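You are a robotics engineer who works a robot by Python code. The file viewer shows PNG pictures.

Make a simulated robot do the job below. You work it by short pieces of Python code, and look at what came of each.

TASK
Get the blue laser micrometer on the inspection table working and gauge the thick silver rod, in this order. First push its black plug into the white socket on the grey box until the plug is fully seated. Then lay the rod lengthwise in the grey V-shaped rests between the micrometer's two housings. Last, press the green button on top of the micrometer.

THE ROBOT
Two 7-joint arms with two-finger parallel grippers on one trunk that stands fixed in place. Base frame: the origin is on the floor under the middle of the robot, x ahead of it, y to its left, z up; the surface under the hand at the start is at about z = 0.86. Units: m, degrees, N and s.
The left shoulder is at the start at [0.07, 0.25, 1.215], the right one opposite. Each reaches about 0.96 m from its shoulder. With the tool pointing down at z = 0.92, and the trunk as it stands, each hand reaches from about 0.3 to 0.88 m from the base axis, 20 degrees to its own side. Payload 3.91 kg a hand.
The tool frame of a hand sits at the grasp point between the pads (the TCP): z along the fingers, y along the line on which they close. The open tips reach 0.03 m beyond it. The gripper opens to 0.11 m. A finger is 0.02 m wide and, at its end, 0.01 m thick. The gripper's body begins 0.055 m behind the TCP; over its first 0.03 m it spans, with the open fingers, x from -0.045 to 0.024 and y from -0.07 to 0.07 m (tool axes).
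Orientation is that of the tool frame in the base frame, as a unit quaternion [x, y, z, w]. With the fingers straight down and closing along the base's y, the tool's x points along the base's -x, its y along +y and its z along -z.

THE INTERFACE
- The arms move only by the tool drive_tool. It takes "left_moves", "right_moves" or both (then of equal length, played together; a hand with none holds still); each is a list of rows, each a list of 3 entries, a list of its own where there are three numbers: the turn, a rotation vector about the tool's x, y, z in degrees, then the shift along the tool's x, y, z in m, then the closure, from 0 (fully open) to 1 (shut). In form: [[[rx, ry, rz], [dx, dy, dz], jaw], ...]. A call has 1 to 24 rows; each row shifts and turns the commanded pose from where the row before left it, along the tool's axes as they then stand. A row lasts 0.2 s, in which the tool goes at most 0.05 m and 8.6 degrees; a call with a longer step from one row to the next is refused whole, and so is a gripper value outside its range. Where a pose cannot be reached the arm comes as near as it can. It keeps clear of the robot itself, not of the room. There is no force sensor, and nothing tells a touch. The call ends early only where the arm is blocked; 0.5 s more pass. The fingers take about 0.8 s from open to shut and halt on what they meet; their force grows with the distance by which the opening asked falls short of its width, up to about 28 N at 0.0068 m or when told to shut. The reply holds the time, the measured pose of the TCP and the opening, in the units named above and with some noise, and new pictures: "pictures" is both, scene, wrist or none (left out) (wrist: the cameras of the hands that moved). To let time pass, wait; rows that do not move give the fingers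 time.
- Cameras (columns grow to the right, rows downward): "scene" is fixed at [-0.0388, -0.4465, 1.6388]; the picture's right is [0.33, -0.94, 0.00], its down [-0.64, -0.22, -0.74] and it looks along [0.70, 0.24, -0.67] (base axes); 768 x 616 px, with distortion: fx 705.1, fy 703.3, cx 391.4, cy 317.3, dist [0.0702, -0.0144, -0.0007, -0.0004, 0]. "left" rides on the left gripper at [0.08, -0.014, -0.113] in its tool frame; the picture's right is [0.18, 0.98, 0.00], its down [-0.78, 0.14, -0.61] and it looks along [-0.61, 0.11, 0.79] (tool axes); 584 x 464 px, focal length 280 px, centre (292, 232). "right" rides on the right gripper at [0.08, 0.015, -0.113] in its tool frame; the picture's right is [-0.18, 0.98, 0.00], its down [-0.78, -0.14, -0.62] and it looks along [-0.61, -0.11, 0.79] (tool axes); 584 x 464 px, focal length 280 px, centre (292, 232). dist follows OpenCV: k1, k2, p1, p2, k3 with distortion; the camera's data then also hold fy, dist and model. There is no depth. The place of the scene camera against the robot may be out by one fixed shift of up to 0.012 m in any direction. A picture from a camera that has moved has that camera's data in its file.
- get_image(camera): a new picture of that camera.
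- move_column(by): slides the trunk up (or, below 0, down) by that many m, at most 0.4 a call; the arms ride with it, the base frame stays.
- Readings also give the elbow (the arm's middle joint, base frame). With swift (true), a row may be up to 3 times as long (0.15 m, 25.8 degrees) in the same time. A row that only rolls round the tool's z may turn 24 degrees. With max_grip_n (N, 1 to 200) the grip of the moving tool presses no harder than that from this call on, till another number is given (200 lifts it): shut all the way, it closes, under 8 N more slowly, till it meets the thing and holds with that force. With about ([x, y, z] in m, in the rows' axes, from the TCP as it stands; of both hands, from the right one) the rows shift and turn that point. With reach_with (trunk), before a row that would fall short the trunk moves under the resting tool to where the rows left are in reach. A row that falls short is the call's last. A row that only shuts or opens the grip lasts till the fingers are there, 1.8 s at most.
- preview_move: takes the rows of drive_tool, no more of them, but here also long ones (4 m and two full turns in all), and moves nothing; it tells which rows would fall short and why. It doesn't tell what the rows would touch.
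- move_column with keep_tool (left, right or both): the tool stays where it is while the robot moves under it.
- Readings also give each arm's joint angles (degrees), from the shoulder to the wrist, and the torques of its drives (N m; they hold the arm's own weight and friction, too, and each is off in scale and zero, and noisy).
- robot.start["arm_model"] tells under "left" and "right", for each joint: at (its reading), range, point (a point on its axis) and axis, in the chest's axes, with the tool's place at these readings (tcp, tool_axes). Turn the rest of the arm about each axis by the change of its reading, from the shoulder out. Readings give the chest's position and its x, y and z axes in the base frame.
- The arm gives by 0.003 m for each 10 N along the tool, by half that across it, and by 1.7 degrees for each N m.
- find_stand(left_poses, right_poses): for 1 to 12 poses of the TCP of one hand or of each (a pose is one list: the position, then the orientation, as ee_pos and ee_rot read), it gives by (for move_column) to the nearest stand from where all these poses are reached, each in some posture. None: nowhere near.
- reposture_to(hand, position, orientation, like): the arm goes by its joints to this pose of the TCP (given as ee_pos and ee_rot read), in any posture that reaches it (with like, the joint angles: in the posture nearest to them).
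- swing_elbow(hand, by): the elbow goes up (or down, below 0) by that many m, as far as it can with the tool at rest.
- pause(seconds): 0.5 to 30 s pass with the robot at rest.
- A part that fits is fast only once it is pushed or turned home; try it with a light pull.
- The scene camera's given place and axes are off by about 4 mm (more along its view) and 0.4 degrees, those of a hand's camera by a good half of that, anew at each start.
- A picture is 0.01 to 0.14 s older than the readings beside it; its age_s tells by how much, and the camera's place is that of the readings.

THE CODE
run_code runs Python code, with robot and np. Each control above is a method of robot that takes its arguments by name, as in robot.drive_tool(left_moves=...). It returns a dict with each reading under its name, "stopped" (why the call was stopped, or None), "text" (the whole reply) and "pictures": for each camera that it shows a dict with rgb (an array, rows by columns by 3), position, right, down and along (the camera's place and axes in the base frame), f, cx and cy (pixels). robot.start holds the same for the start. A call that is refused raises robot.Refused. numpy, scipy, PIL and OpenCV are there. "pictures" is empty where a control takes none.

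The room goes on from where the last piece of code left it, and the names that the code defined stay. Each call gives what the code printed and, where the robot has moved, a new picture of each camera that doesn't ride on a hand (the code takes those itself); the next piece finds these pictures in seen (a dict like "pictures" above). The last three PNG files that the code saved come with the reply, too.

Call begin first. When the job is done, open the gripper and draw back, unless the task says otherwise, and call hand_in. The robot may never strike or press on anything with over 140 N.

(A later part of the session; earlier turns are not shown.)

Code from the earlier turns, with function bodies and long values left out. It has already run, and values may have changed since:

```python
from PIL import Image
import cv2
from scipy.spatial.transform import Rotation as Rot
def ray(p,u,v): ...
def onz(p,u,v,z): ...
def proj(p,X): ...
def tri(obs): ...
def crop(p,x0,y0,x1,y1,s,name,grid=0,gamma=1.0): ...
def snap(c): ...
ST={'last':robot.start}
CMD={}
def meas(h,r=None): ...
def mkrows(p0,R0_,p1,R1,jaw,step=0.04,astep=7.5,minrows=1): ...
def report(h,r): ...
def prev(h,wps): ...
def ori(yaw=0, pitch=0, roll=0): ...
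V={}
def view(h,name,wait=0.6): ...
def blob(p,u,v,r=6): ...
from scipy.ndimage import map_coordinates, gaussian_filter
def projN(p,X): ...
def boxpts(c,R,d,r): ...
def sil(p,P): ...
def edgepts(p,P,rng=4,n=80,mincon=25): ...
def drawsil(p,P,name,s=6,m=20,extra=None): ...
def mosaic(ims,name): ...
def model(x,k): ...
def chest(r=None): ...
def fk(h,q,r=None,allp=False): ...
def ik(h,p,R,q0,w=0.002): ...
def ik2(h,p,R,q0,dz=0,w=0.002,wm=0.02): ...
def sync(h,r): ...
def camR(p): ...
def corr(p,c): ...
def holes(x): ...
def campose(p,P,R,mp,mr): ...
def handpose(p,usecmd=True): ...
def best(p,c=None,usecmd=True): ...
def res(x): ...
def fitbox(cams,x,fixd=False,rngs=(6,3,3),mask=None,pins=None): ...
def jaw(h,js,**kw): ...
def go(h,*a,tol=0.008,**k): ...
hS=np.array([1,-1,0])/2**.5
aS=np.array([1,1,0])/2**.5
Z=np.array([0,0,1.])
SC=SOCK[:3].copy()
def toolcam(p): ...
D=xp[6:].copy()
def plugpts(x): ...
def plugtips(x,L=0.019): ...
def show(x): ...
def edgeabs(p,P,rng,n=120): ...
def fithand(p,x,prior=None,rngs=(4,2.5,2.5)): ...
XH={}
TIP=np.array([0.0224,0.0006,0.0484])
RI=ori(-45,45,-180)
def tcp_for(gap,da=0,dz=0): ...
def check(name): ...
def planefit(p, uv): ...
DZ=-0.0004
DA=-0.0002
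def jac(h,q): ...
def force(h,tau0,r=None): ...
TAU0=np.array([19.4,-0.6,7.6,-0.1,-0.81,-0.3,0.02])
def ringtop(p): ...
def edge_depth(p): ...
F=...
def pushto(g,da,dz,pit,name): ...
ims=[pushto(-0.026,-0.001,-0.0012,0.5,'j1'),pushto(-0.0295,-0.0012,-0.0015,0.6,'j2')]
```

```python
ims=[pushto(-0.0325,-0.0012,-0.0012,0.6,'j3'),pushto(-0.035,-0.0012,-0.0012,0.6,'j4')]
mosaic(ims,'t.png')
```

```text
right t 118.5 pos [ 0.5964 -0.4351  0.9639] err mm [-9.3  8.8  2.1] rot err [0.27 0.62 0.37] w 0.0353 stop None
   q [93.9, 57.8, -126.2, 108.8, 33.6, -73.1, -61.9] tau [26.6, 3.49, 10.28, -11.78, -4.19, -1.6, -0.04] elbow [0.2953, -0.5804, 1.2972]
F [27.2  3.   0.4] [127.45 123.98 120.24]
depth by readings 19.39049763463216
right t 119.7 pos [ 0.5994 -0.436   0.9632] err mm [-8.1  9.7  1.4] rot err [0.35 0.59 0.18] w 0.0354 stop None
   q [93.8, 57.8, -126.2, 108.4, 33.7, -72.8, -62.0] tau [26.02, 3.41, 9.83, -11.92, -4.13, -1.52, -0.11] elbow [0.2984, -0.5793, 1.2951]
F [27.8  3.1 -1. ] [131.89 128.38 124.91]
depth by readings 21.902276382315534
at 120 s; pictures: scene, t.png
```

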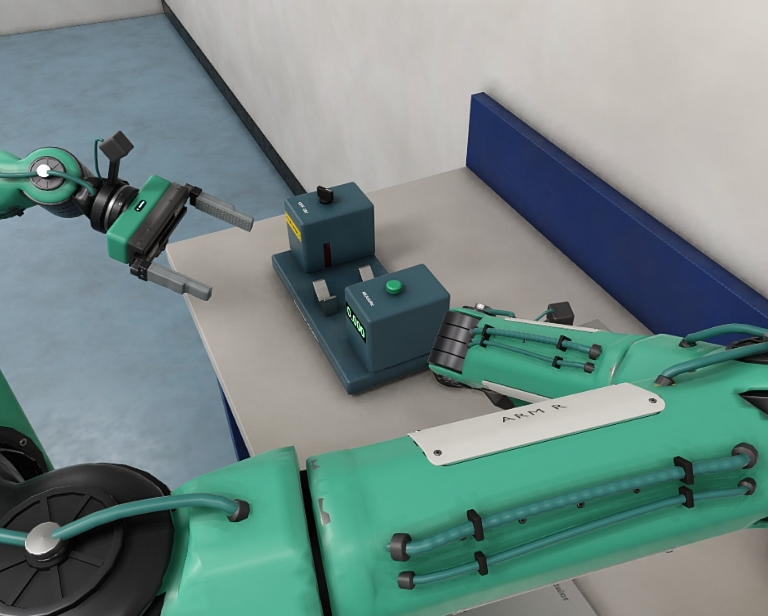

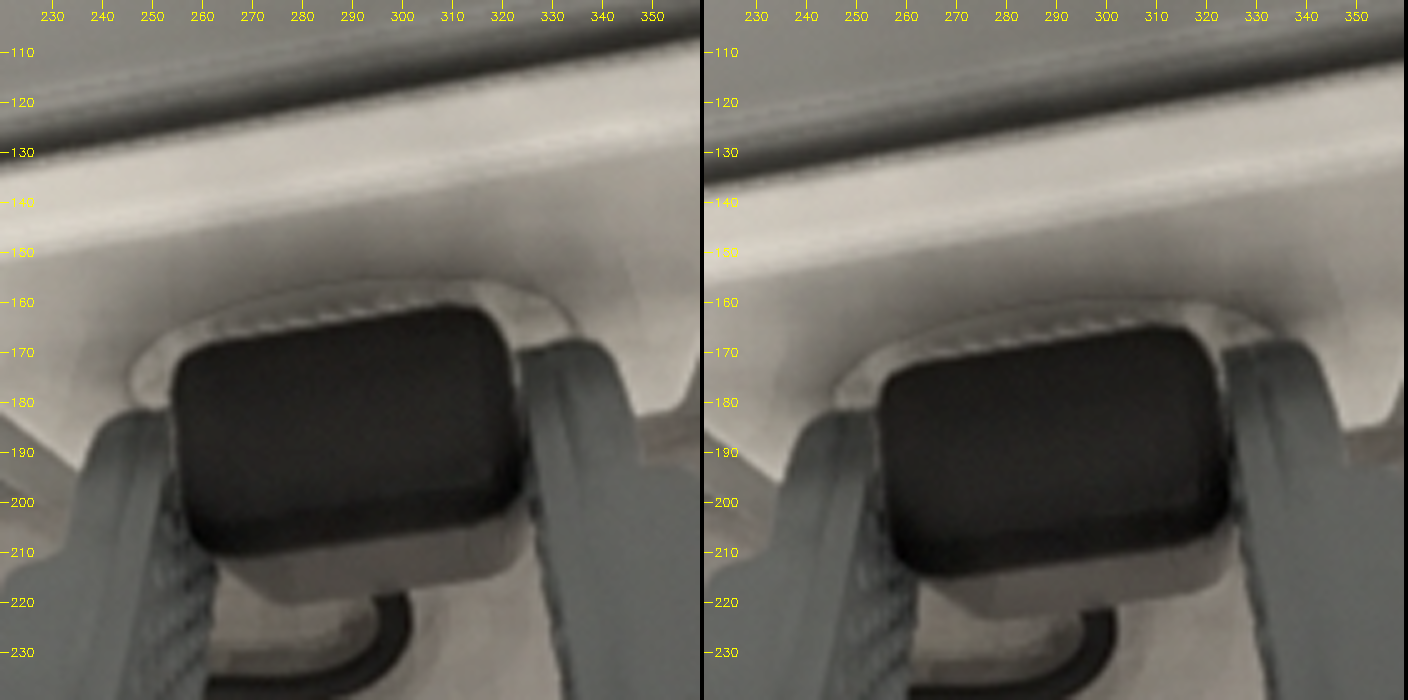

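```python
pushto(-0.0235,-0.0004,-0.0004,0.2,'j5')
jaw('right',[0.7,0.6,0.45,0.45])
p0,R0_,_=CMD['right']
go('right',p0-0.04*hS+0.015*Z,step=0.012)
p=view('right','k0');crop(p,180,30,400,230,5,'a.png',10,.8)
p=view('left','l5');crop(p,200,10,360,150,6,'t.png',10,.8)
```

```text
right t 122.7 pos [ 0.5994 -0.436   0.9631] err mm [-0.6  1.   0.2] rot err [-0.01  0.22  0.29] w 0.0354 stop None
   q [93.9, 57.9, -126.0, 109.1, 33.3, -73.5, -61.8] tau [20.71, 0.75, 8.02, -2.43, -1.65, -0.68, 0.03] elbow [0.2961, -0.5791, 1.2977]
F [6.  0.3 0.5] [131.8 128.2 124.5]
depth by readings 21.938005564438697
right t 124.1 pos [ 0.5999 -0.4348  0.9634] err mm [-0.1  2.2  0.5] rot err [-0.2   0.2   0.03] w 0.0603 stop None
   q [93.8, 57.7, -125.9, 109.0, 33.3, -73.7, -61.7] tau [19.19, 1.94, 6.78, -2.25, -0.87, -0.8, -0.04] elbow [0.2957, -0.5807, 1.2931]
right t 125.3 pos [ 0.5717 -0.409   0.9766] err mm [-0.1 -0.2 -1.3] rot err [-0.03  0.18  0.25] w 0.0608 stop None
   q [94.2, 58.0, -125.2, 115.5, 33.0, -79.5, -59.1] tau [19.31, -0.63, 7.81, 0.35, -0.68, -0.49, 0.01] elbow [0.2993, -0.5801, 1.2978]
at 127 s; pictures: scene, a.png, t.png
```

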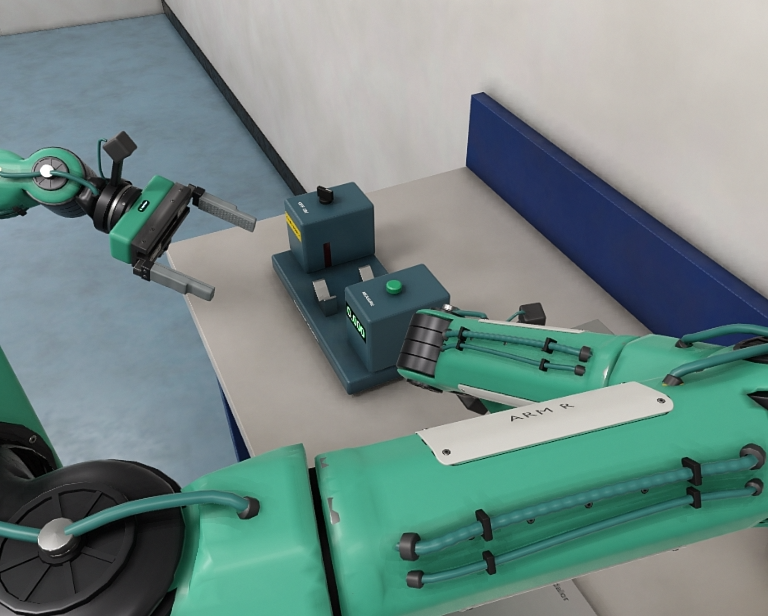

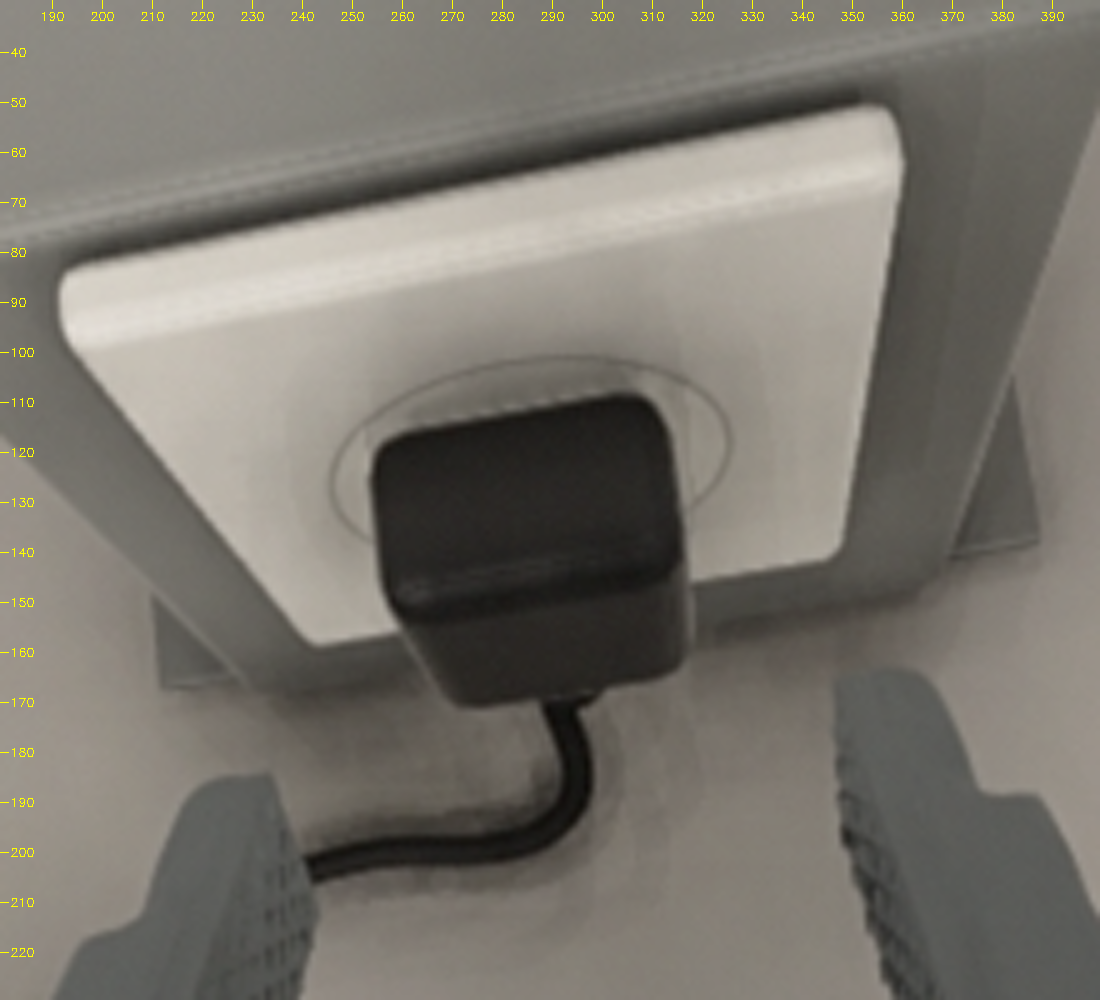

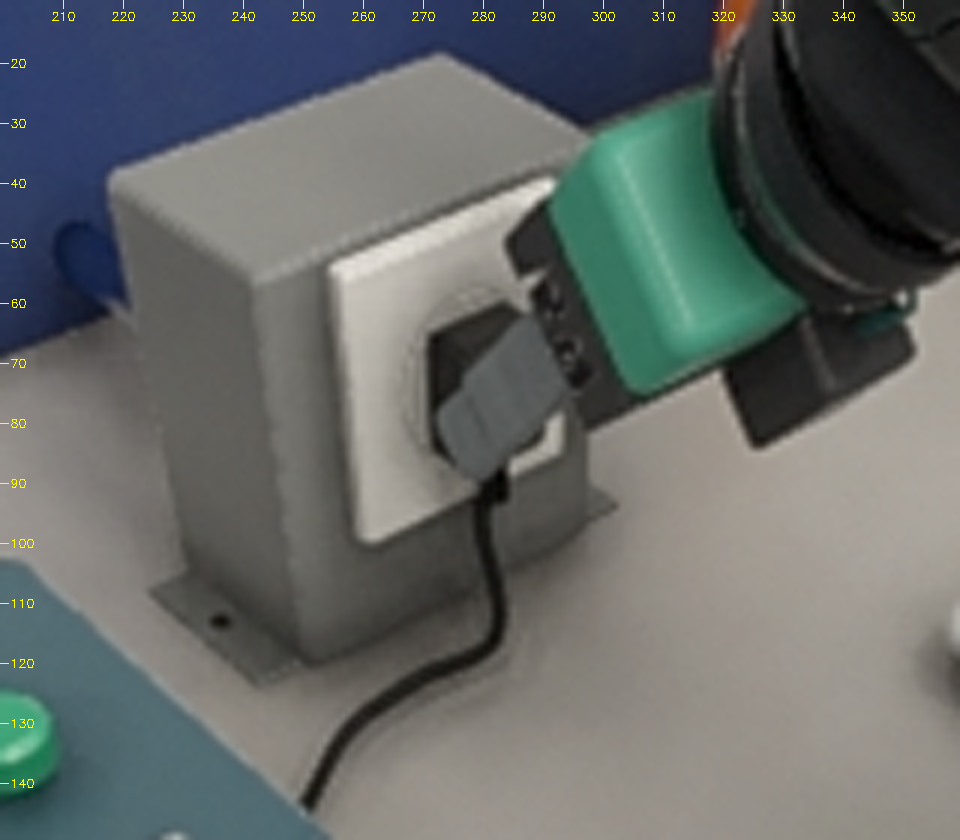

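```python
go('right',SC-0.07*hS+0.10*Z,ori(-45,35,-180))
go('right',SC-0.025*hS+0.095*Z,ori(-45,28,-180))
p=view('right','k1');crop(p,200,80,400,260,5,'a.png',10,.8)
Rs=Rot.from_matrix(np.array([-Z,-aS,-hS]).T);print(np.linalg.det(np.array([-Z,-aS,-hS])))
xs,P=fitbox([best(V['k0']),best(V['k1'])],np.r_[SC-0.012*hS,Rs.as_rotvec(),D],fixd=True,rngs=(4,3,3))
print('plug centre before face mm',(SC-xs[:3])@hS*1e3,'lateral',(xs[:3]-SC)@aS*1e3,'up',(xs[2]-SC[2])*1e3)
go('right',[0.45,-0.42,1.15],ori(-90,55,-180))
p=view('right','k2');crop(p,0,0,584,300,2,'b.png',20)
p=view('left','l6');crop(p,0,0,584,300,2,'t.png',20)
```

```text
right t 127.4 pos [ 0.5663 -0.407   1.0434] err mm [-2.9 -0.5 -1.7] rot err [ 0.08 -0.14  0.42] w 0.0608 stop None
   q [101.2, 62.9, -120.2, 117.4, 49.5, -78.3, -71.1] tau [17.61, -2.46, 8.5, -0.48, -0.72, -0.13, 0.02] elbow [0.2668, -0.5961, 1.3291]
right t 128.2 pos [ 0.6004 -0.4387  1.0392] err mm [-0.6 -0.4 -0.9] rot err [ 0.07 -0.19  0.22] w 0.0608 stop None
   q [101.7, 62.9, -119.9, 107.5, 59.3, -71.2, -81.6] tau [19.09, -3.14, 9.04, -1.27, -0.59, -0.18, 0.06] elbow [0.2678, -0.5965, 1.3393]
0.9999999999999999
[ 0.6103 -0.4473  0.9458] [   1.1028   88.7458 -133.8801] [0.04   0.0356 0.0237 0.0061] 0.2043345832570651
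plug centre before face mm 12.113410488189253 lateral 0.2101363042566188 up 0.7193208283903241
right t 130.7 pos [ 0.449  -0.4211  1.1515] err mm [-1.  -1.1  1.5] rot err [-0.09 -0.14  0.07] w 0.0608 stop None
   q [118.9, 53.5, -134.1, 127.3, 70.7, -115.3, -22.8] tau [17.23, -5.99, 6.82, -1.64, -0.36, -0.72, -0.01] elbow [0.2935, -0.5624, 1.4248]
at 132 s; pictures: scene, a.png, b.png, t.png
```

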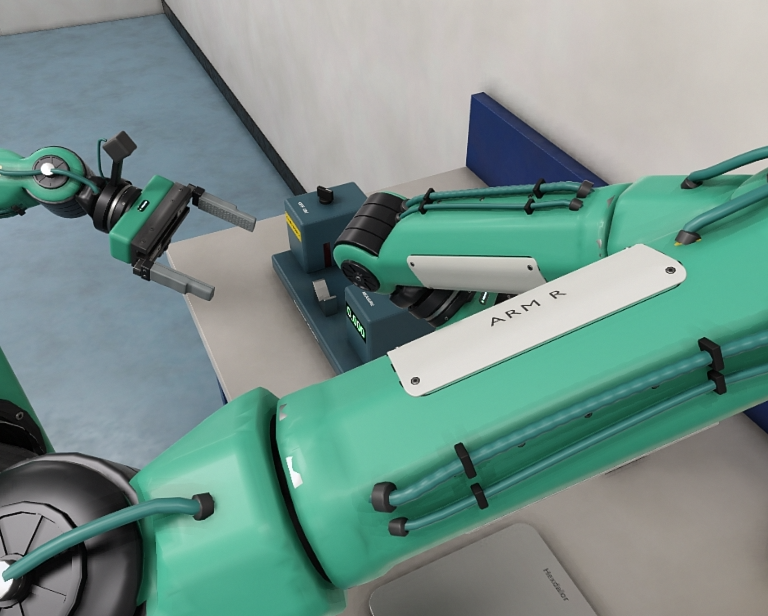

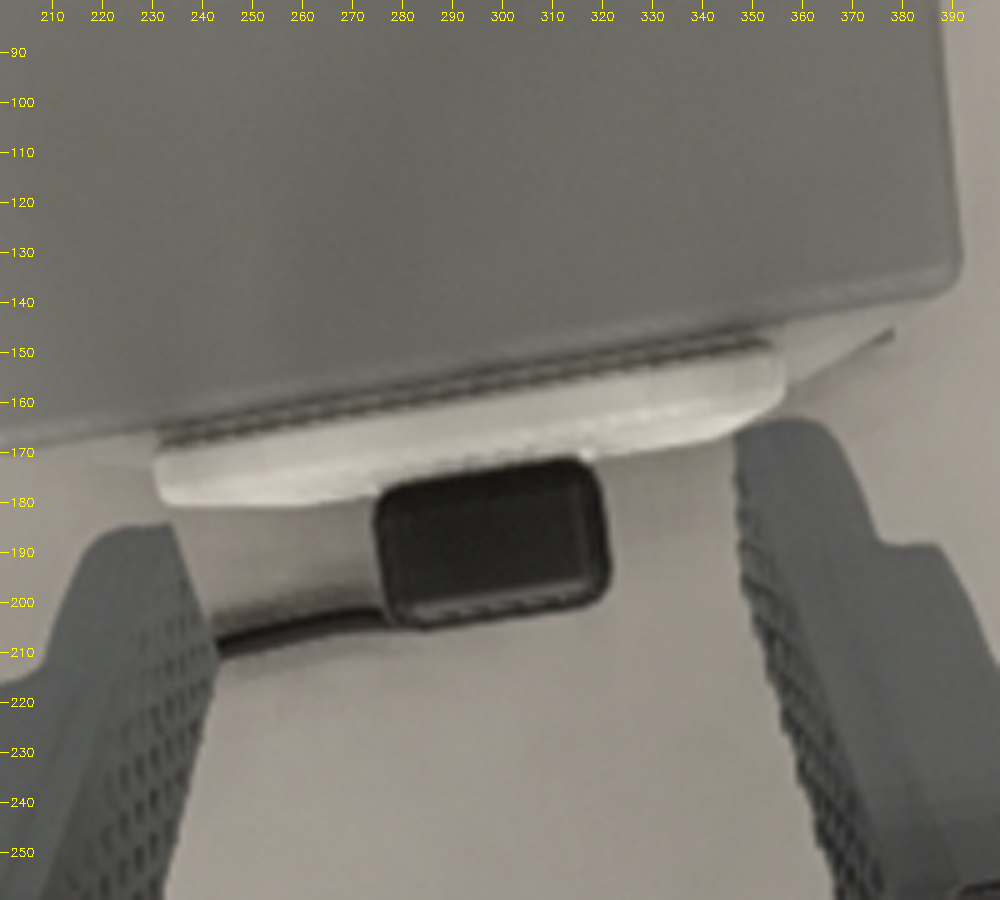

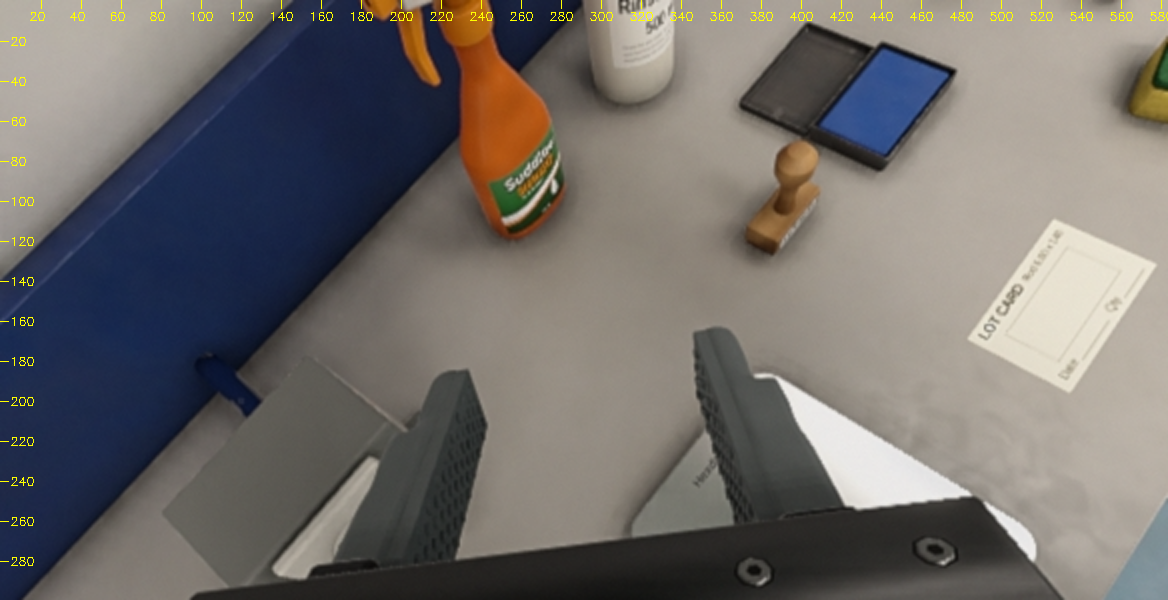

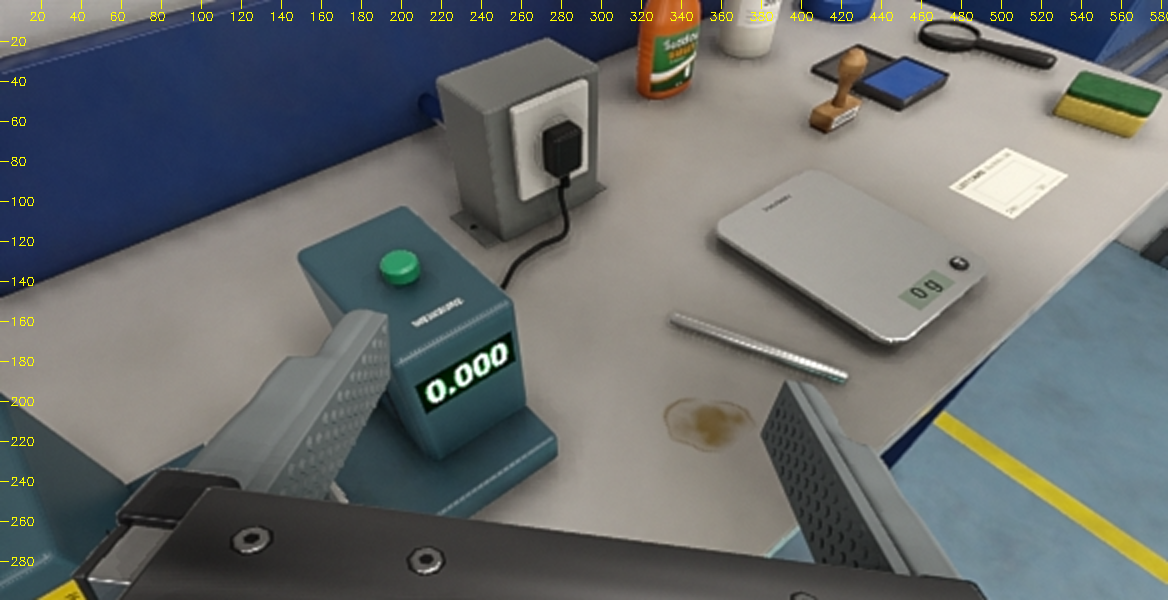

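```python
go('left',[0.56,0.2,1.15],ori(-70,70,-170))
go('right',[0.55,-0.3,1.17],ori(-45,30,-120),jaw=0)
prev('right',[([0.66,-0.12,1.12],ori(-45,10,-60)),([0.70,-0.08,1.09],ori(-45,0,0))])
```

```text
left t 133.6 pos [0.5599 0.1965 1.1454] err mm [-0.1 -3.5 -4.6] rot err [-0.3  -0.16 -0.05] w 0.1097 stop None
   q [67.0, 68.3, -77.9, 114.4, -45.3, 27.9, -71.8] tau [15.43, 2.09, 9.93, -3.33, 0.17, -0.72, -0.27] elbow [0.2209, 0.6141, 1.2502]
right t 136.1 pos [ 0.5501 -0.3018  1.1669] err mm [ 0.1 -1.8 -3.1] rot err [-0.1   0.04 -0.  ] w 0.1098 stop None
   q [114.3, 52.1, -116.0, 122.0, 71.1, -88.5, -5.9] tau [18.92, -3.72, 8.02, -2.08, -0.67, -0.21, 0.01] elbow [0.311, -0.5515, 1.4137]
every row is in reach
at 136 s; pictures: scene
```

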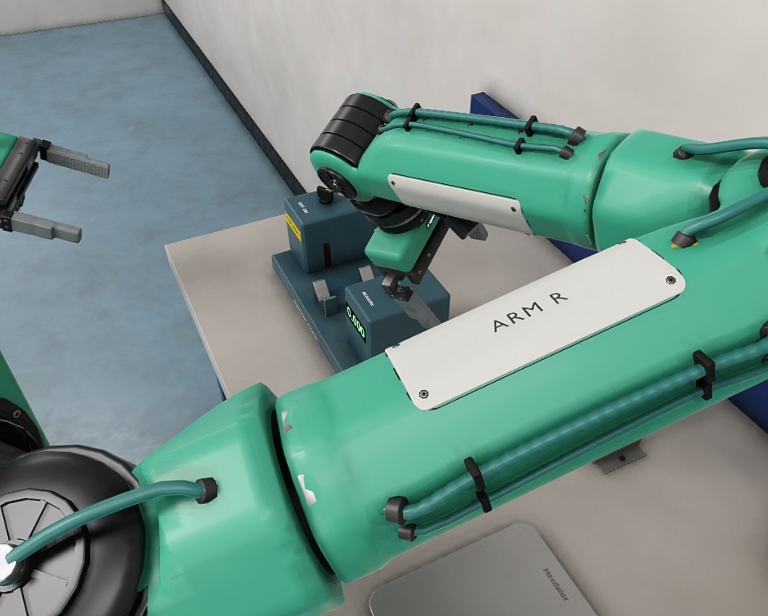

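```python
go('right',[0.66,-0.12,1.13],ori(-45,10,-60));view('right','v0',1.0)
go('right',[0.71,-0.08,1.10],ori(-45,0,0));view('right','v1',1.0)
go('right',[0.66,-0.03,1.06],ori(-45,25,0));view('right','v2',1.0)
for n,f in zip(['v0','v1','v2'],'abc'): crop(V[n],100,0,500,280,3,f+'.png',20,.8)
```

```text
right t 138.5 pos [ 0.6595 -0.1213  1.1282] err mm [-0.5 -1.3 -1.8] rot err [ 0.    0.12 -0.02] w 0.1098 stop None
   q [100.2, 25.7, -104.3, 88.0, 90.0, -83.4, 46.6] tau [27.62, 0.14, 9.14, -2.08, -0.4, 0.0, -0.01] elbow [0.4331, -0.4065, 1.3731]
right t 142.4 pos [ 0.71   -0.0788  1.101 ] err mm [0.  1.2 1. ] rot err [-0.32  0.13 -0.18] w 0.1098 stop None
   q [93.4, 17.5, -100.7, 68.9, 96.3, -82.3, 95.8] tau [29.88, 0.78, 8.58, -1.55, -0.08, -0.06, 0.05] elbow [0.4581, -0.3535, 1.3413]
right t 144.7 pos [ 0.6611 -0.0302  1.0598] err mm [ 1.1 -0.2 -0.2] rot err [ 0.06  0.09 -0.16] w 0.1098 stop None
   q [95.9, 9.9, -111.4, 83.4, 75.9, -82.6, 121.4] tau [27.09, 1.23, 8.59, -2.57, -0.43, -0.13, 0.0] elbow [0.4669, -0.2987, 1.3583]
at 146 s; pictures: scene, a.png, b.png, c.png
```

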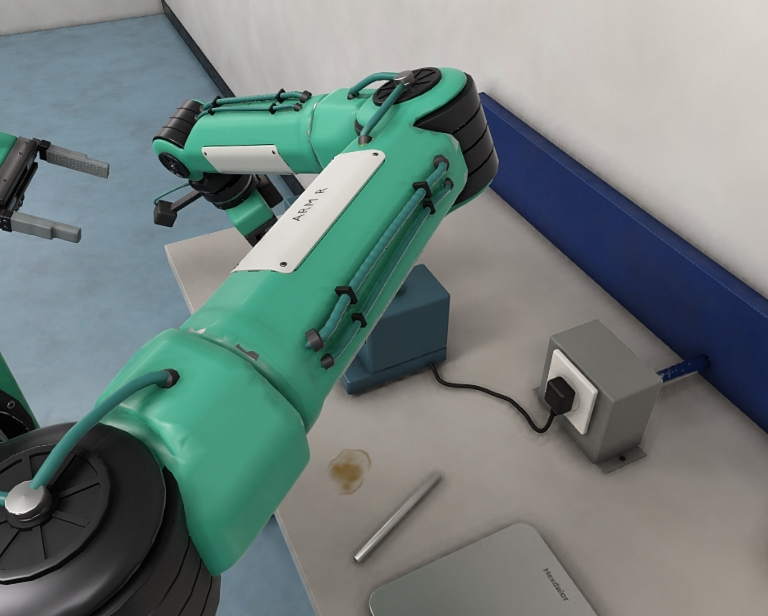

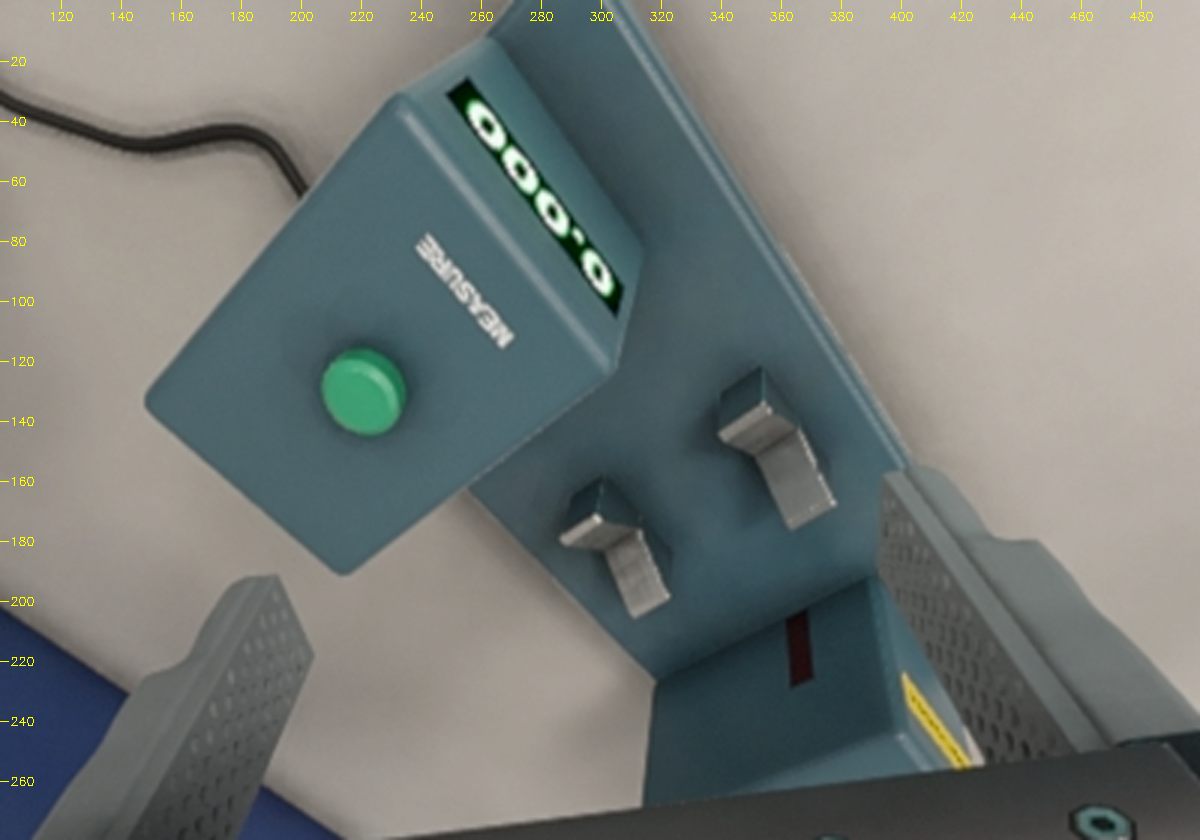

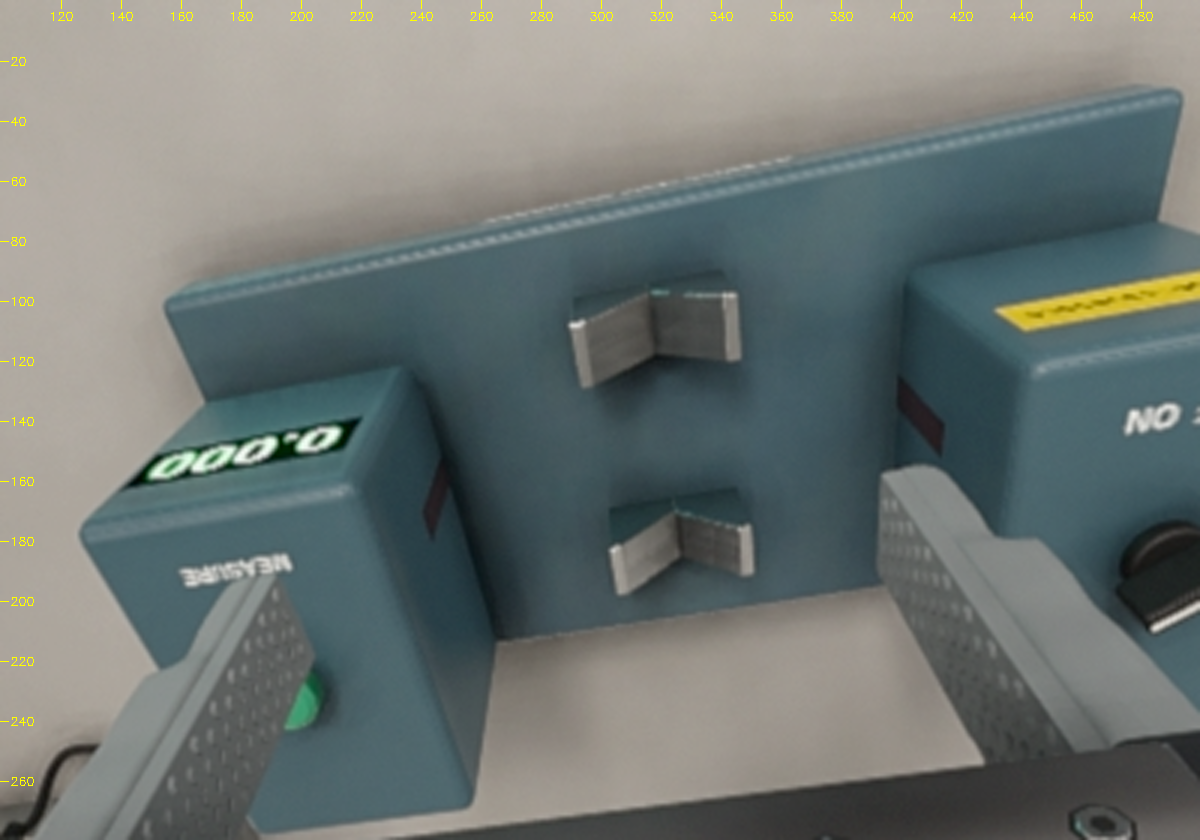

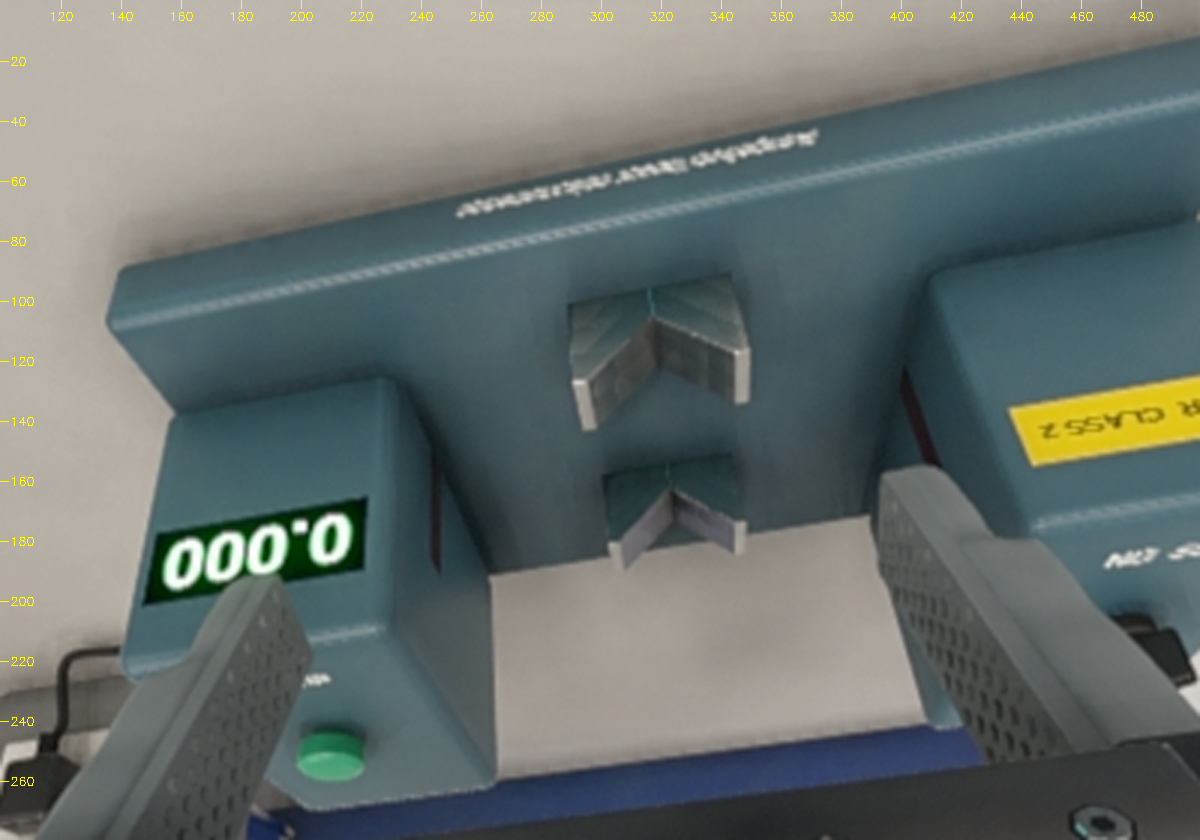

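```python
cv={k:best(V[k]) for k in['v0','v1','v2']}
def t3(*pp):
    X,e=tri([(cv[k],100+q[0]/3-.5,q[1]/3-.5) for k,q in zip(['v0','v1','v2'],pp) if q]);return X,np.abs(e).max()
pts={'F_R_f':((767,404),(570,324),(573,381)),'F_R_r':((719,436),(583,388),(583,430)),'F_L_f':((836,503),(736,292),(748,349)),'F_L_r':((792,529),(741,360),(749,402)),
'F_b_f':((797,427),(653,294),(654,318)),'F_b_r':((756,454),(657,354),(659,364)),
'B_R_f':((600,515),(610,548),(609,544)),'B_R_r':((560,541),(618,596),(614,570)),'B_L_f':((669,596),(750,523),(745,521)),'B_L_r':((635,618),(753,574),(745,553)),
'B_b_f':((638,530),(678,512),(672,492)),'B_b_r':((603,552),(681,557),(675,520)),
'HRf':((614,366),(352,490),(384,628)),'HRr':((345,574),(472,805),(496,782)),'HLf':((898,738),(1036,370),(1033,526)),'btn':((361,396),None,(331,762)),
'baseR':(None,(168,305),(110,322)),'HLbase_r':((655,682),(885,586),(868,517)),'HRbase_r':(None,(497,641),(490,576))}
PT={}
for k,v in pts.items():
    X,e=t3(*v);PT[k]=X;print(k,X,'a %.1f h %.1f'%(X@aS*1e3,X@hS*1e3),round(e,1))
print(np.degrees(np.arctan2(*(PT['HLbase_r']-PT['HRbase_r'])[[1,0]])),np.degrees(np.arctan2(*(PT['HLf']-PT['HRf'])[[1,0]])))
F_=np.mean([PT[k] for k in PT if k[:2]=='F_'],0);B_=np.mean([PT[k] for k in PT if k[:2]=='B_'],0);print(F_,B_,np.degrees(np.arctan2(*(B_-F_)[[1,0]])),np.linalg.norm(B_-F_))
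```

```text
F_R_f [ 0.7033 -0.0739  0.9304] a 445.1 h 549.5 0.7
F_R_r [ 0.718  -0.0884  0.9301] a 445.2 h 570.2 0.9
F_L_f [ 0.7404 -0.0376  0.9293] a 496.9 h 550.2 0.4
F_L_r [ 0.7548 -0.0517  0.93  ] a 497.2 h 570.3 0.5
F_b_f [ 0.7235 -0.0564  0.9064] a 471.8 h 551.5 0.8
F_b_r [ 0.737  -0.0701  0.9061] a 471.6 h 570.7 0.6
B_R_f [ 0.7594 -0.13    0.9316] a 445.1 h 629.0 0.6
B_R_r [ 0.7756 -0.1463  0.9287] a 445.0 h 651.9 1.1
B_L_f [ 0.7974 -0.0947  0.9292] a 496.9 h 630.8 0.6
B_L_r [ 0.8118 -0.1088  0.9302] a 497.1 h 651.0 0.4
B_b_f [ 0.7799 -0.1129  0.9089] a 471.7 h 631.3 0.4
B_b_r [ 0.7947 -0.1277  0.9072] a 471.6 h 652.2 0.3
HRf [ 0.6686 -0.1273  0.9976] a 382.7 h 562.8 1.5
HRr [ 0.7568 -0.215   0.9979] a 383.1 h 687.2 0.8
HLf [ 0.7963 -0.0029  0.9964] a 561.0 h 565.1 1.1
btn [ 0.6803 -0.1964  1.0102] a 342.2 h 619.9 0.2
baseR [ 0.5872 -0.1595  0.8902] a 302.4 h 528.0 0.3
HLbase_r [ 0.8814 -0.0922  0.8958] a 558.0 h 688.5 0.8
HRbase_r [ 0.758  -0.2151  0.8938] a 383.8 h 688.1 0.2
44.8723780270359 44.27193141189926
[ 0.7295 -0.063   0.922 ] [ 0.7865 -0.1201  0.9226] -45.05373814272946 0.08064438576133137
at 146 s; pictures: none, as the robot has not moved
```

```python
go('right',[0.58,-0.12,1.12],ori(-35,10,0))
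go('right',[0.43,-0.30,1.02],ori(-21,0,-60));view('right','r0',1.0)
go('right',[0.45,-0.308,0.98],ori(-21,-5,0));view('right','r1',1.0)
for n,f in zip(['r0','r1'],'ab'): crop(V[n],100,0,500,280,3,f+'.png',20,.8)
```

```text
right t 147.6 pos [ 0.5784 -0.1218  1.1219] err mm [-1.6 -1.8  1.9] rot err [-0.1  -0.07 -0.16] w 0.1098 stop None
   q [100.1, 31.7, -104.3, 105.4, 86.2, -82.2, 108.8] tau [24.75, 0.32, 9.22, -1.52, -0.24, -0.15, 0.01] elbow [0.4165, -0.4456, 1.3771]
right t 150.8 pos [ 0.4314 -0.3004  1.0194] err mm [ 1.4 -0.4 -0.6] rot err [-0.11 -0.04  0.01] w 0.1098 stop None
   q [92.8, 65.7, -113.0, 127.6, 77.8, -73.2, 24.5] tau [15.24, -0.38, 7.39, 1.04, -0.13, -0.08, 0.09] elbow [0.2502, -0.6073, 1.3222]
right t 154.1 pos [ 0.4488 -0.3086  0.9805] err mm [-1.2 -0.6  0.5] rot err [0.03 0.13 0.  ] w 0.1098 stop None
   q [86.1, 63.6, -110.1, 119.4, 81.4, -71.5, 77.9] tau [16.45, 1.01, 7.78, 1.09, -0.1, -0.04, -0.01] elbow [0.2628, -0.5997, 1.3006]
at 155 s; pictures: scene, a.png, b.png
```

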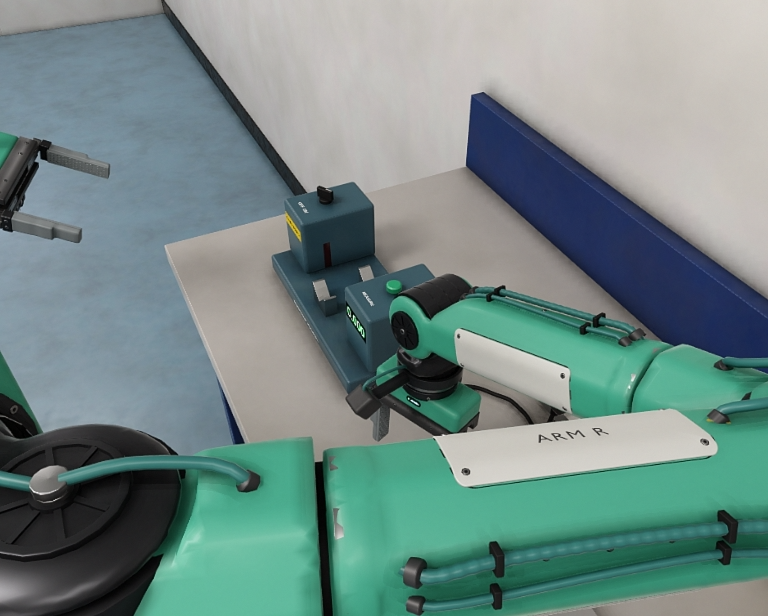

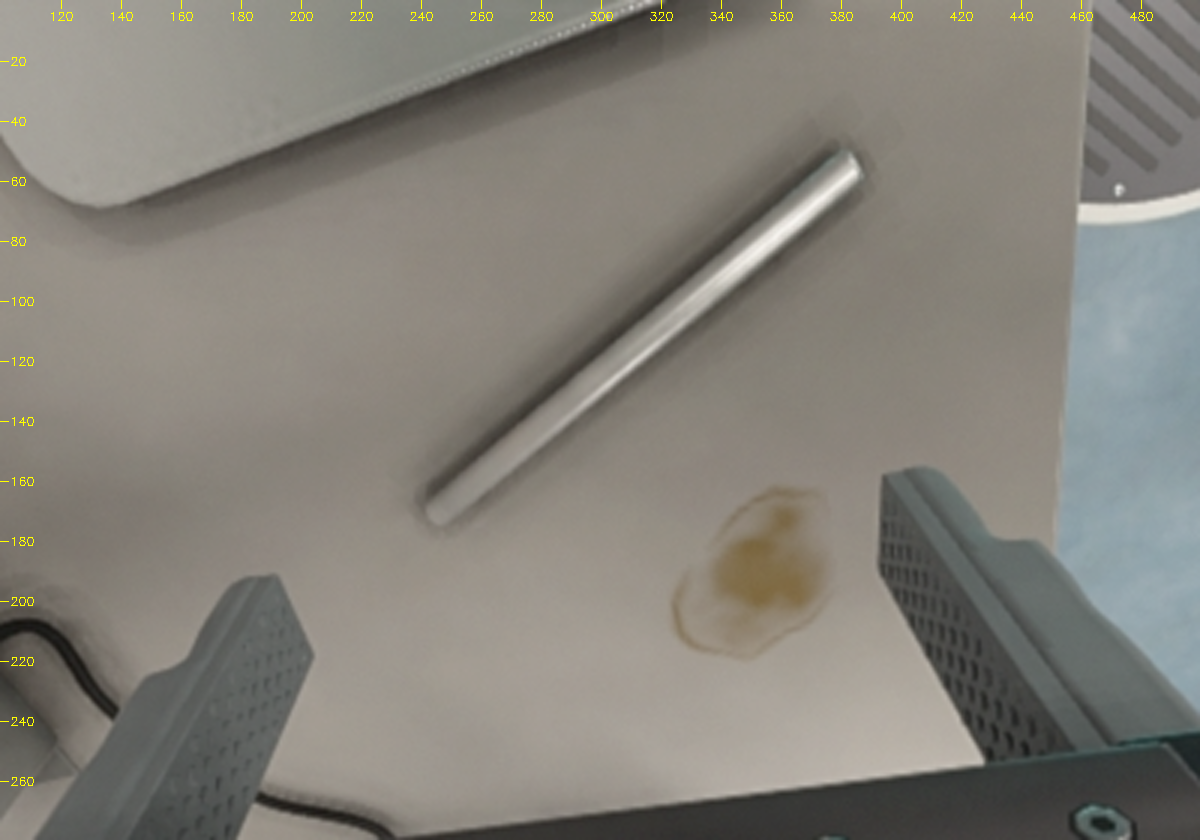

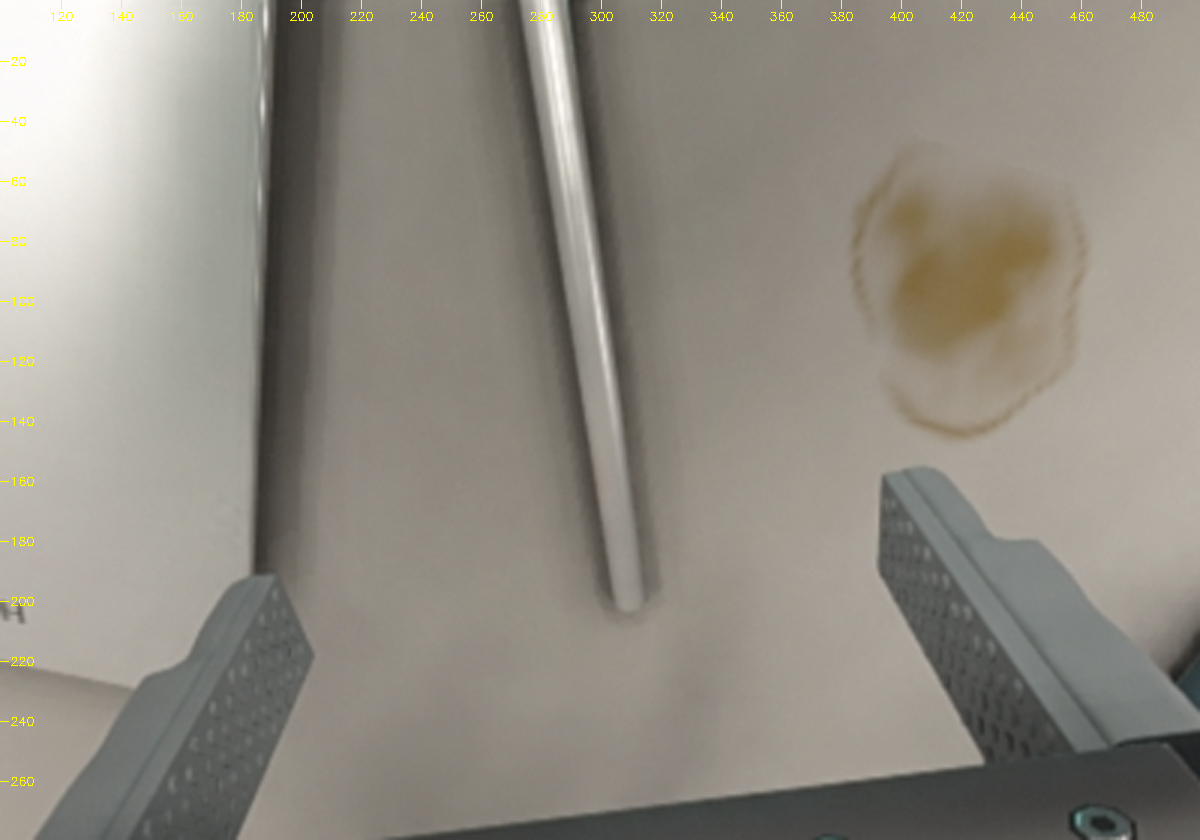

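```python
def px(X,Y): return 100+X/3-.5,Y/3-.5
c0,c1=best(V['r0']),best(V['r1'])
zr=0.8655
A=onz(c0,*px(853,163),zr);B=onz(c0,*px(437,514),zr);B1=onz(c1,*px(629,602),zr);M1=onz(c1,*px(547,10),zr)
print(A,B,B1,M1,'len',np.linalg.norm(A-B),'heading',np.degrees(np.arctan2(*(B-A)[[1,0]])),np.degrees(np.arctan2(*(B1-M1)[[1,0]])))
print('dia',np.linalg.norm(onz(c1,*px(570,300),zr)-onz(c1,*px(607,294),zr)))
print(tri([(c0,*px(437,514)),(c1,*px(629,602))]))
hr=(np.degrees(np.arctan2(*(B-A)[[1,0]]))+np.degrees(np.arctan2(*(B1-M1)[[1,0]])))/2
ur=np.array([np.cos(np.radians(hr)),np.sin(np.radians(hr)),0]);vr=np.cross(Z,ur)
RM=(A+B)/2;RM=RM+vr*(((B1+M1)/2-RM)@vr)*0.6;print(RM,hr)
go('right',[RM[0],RM[1],0.915],ori(hr,0,0),jaw=0.65,step=0.02)
p=view('right','r2',1.0)
b=best(p);im=cv2.resize(p['rgb'][:280,140:440],None,fx=3,fy=3,interpolation=cv2.INTER_CUBIC)
for t in np.linspace(-0.06,0.075,10):
    for s_ in(-1,1):
        q=proj(b,RM+t*ur+s_*0.0055*vr);cv2.circle(im,(int((q[0]-140+.5)*3),int((q[1]+.5)*3)),2,(255,0,0),-1)
Image.fromarray(im).save('a.png')
```

```text
[ 0.3483 -0.2611  0.8655] [ 0.4967 -0.3191  0.8655] [ 0.4976 -0.3202  0.8655] [ 0.3645 -0.2658  0.8655] len 0.15934118490667412 heading -21.36947500128929 -22.26179073561259
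dia 0.00942329932872171
(array([ 0.4957, -0.3194,  0.8685]), [array([-0.3,  0.4]), array([-0.2, -0.5])])
[ 0.4226 -0.2898  0.8655] -21.81563286845094
right t 156.4 pos [ 0.421  -0.2897  0.9168] err mm [-1.6  0.1  1.8] rot err [-0.02 -0.11 -0.09] w 0.0383 stop None
   q [77.8, 61.0, -112.9, 122.0, 65.3, -65.6, 89.5] tau [15.78, 2.83, 7.19, 2.25, -0.13, 0.0, 0.08] elbow [0.2743, -0.5923, 1.2675]
at 157 s; pictures: scene, a.png
```

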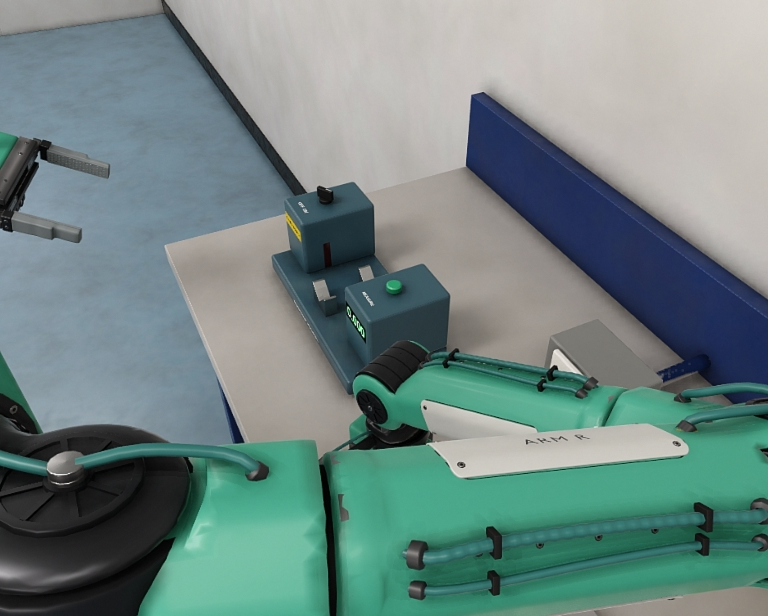

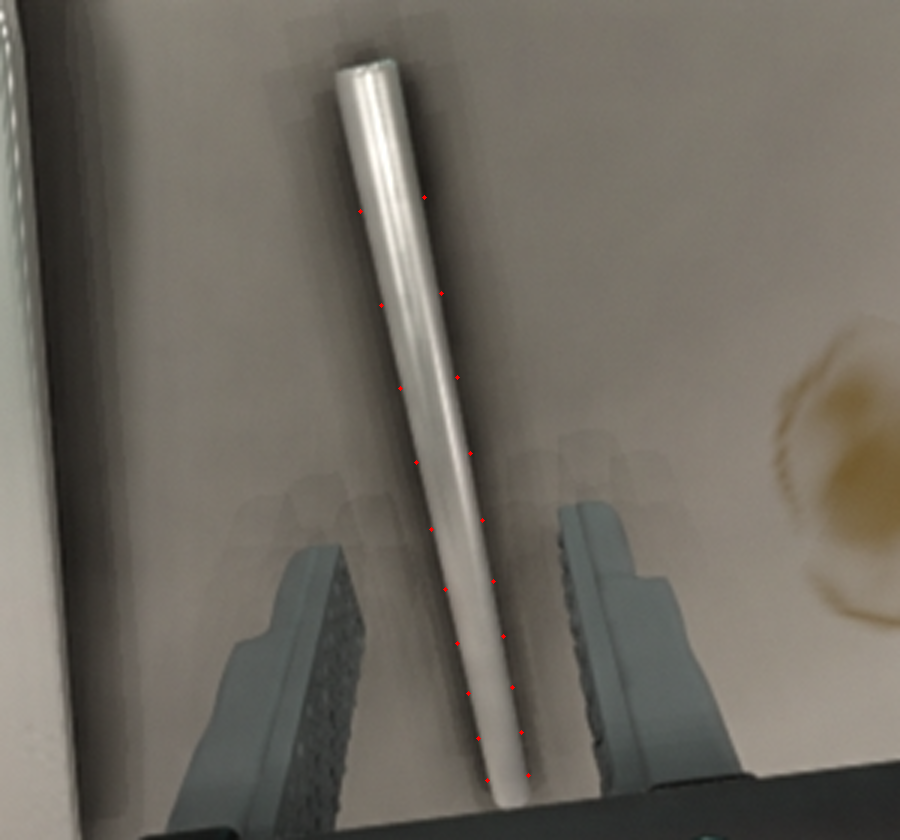

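```python
go('right',[RM[0],RM[1],0.891],step=0.006)
jaw('right',[0.72,0.78,0.83,0.87,0.9,0.94,1,1])
p=view('right','r3',0.5)
go('right',[RM[0],RM[1],0.925],step=0.008)
p2=view('right','r4',0.8);report('right',ST['last'])
mosaic([cv2.resize(q['rgb'][:280,180:400],None,fx=3,fy=3,interpolation=cv2.INTER_CUBIC) for q in(p,p2)],'a.png')
```

```text
right t 158.7 pos [ 0.4222 -0.2893  0.8914] err mm [-0.4  0.5  0.4] rot err [ 0.02  0.11 -0.2 ] w 0.0383 stop None
   q [76.4, 59.5, -114.7, 119.6, 63.5, -62.9, 90.2] tau [16.26, 3.18, 6.53, 2.66, -0.2, 0.02, 0.04] elbow [0.282, -0.5866, 1.2588]
right t 161.4 pos [ 0.4214 -0.2906  0.8917] err mm [-1.2 -0.8  0.7] rot err [ 0.13  0.09 -0.09] w 0.0089 stop None
   q [76.3, 59.7, -114.6, 119.8, 63.5, -62.9, 90.0] tau [16.95, 3.45, 6.78, 2.51, -0.05, -0.04, 0.02] elbow [0.2809, -0.5859, 1.2573]
right t 163.3 pos [ 0.4212 -0.2899  0.9251] err mm [-1.4 -0.1  0.1] rot err [ 0.13  0.09 -0.2 ] w 0.0089 stop None
   q [79.2, 61.5, -112.7, 122.7, 66.7, -66.4, 89.2] tau [16.38, 2.65, 7.24, 2.31, -0.13, -0.05, 0.06] elbow [0.2743, -0.5953, 1.2705]
right t 164.1 pos [ 0.4211 -0.2898  0.9249] err mm [-1.5  0.  -0.1] rot err [ 0.13  0.09 -0.2 ] w 0.0089 stop None
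   q [79.1, 61.5, -112.7, 122.7, 66.6, -66.3, 89.2] tau [16.17, 2.35, 7.05, 2.27, -0.16, -0.01, 0.04] elbow [0.2743, -0.5953, 1.2705]
at 164 s; pictures: scene, a.png
```

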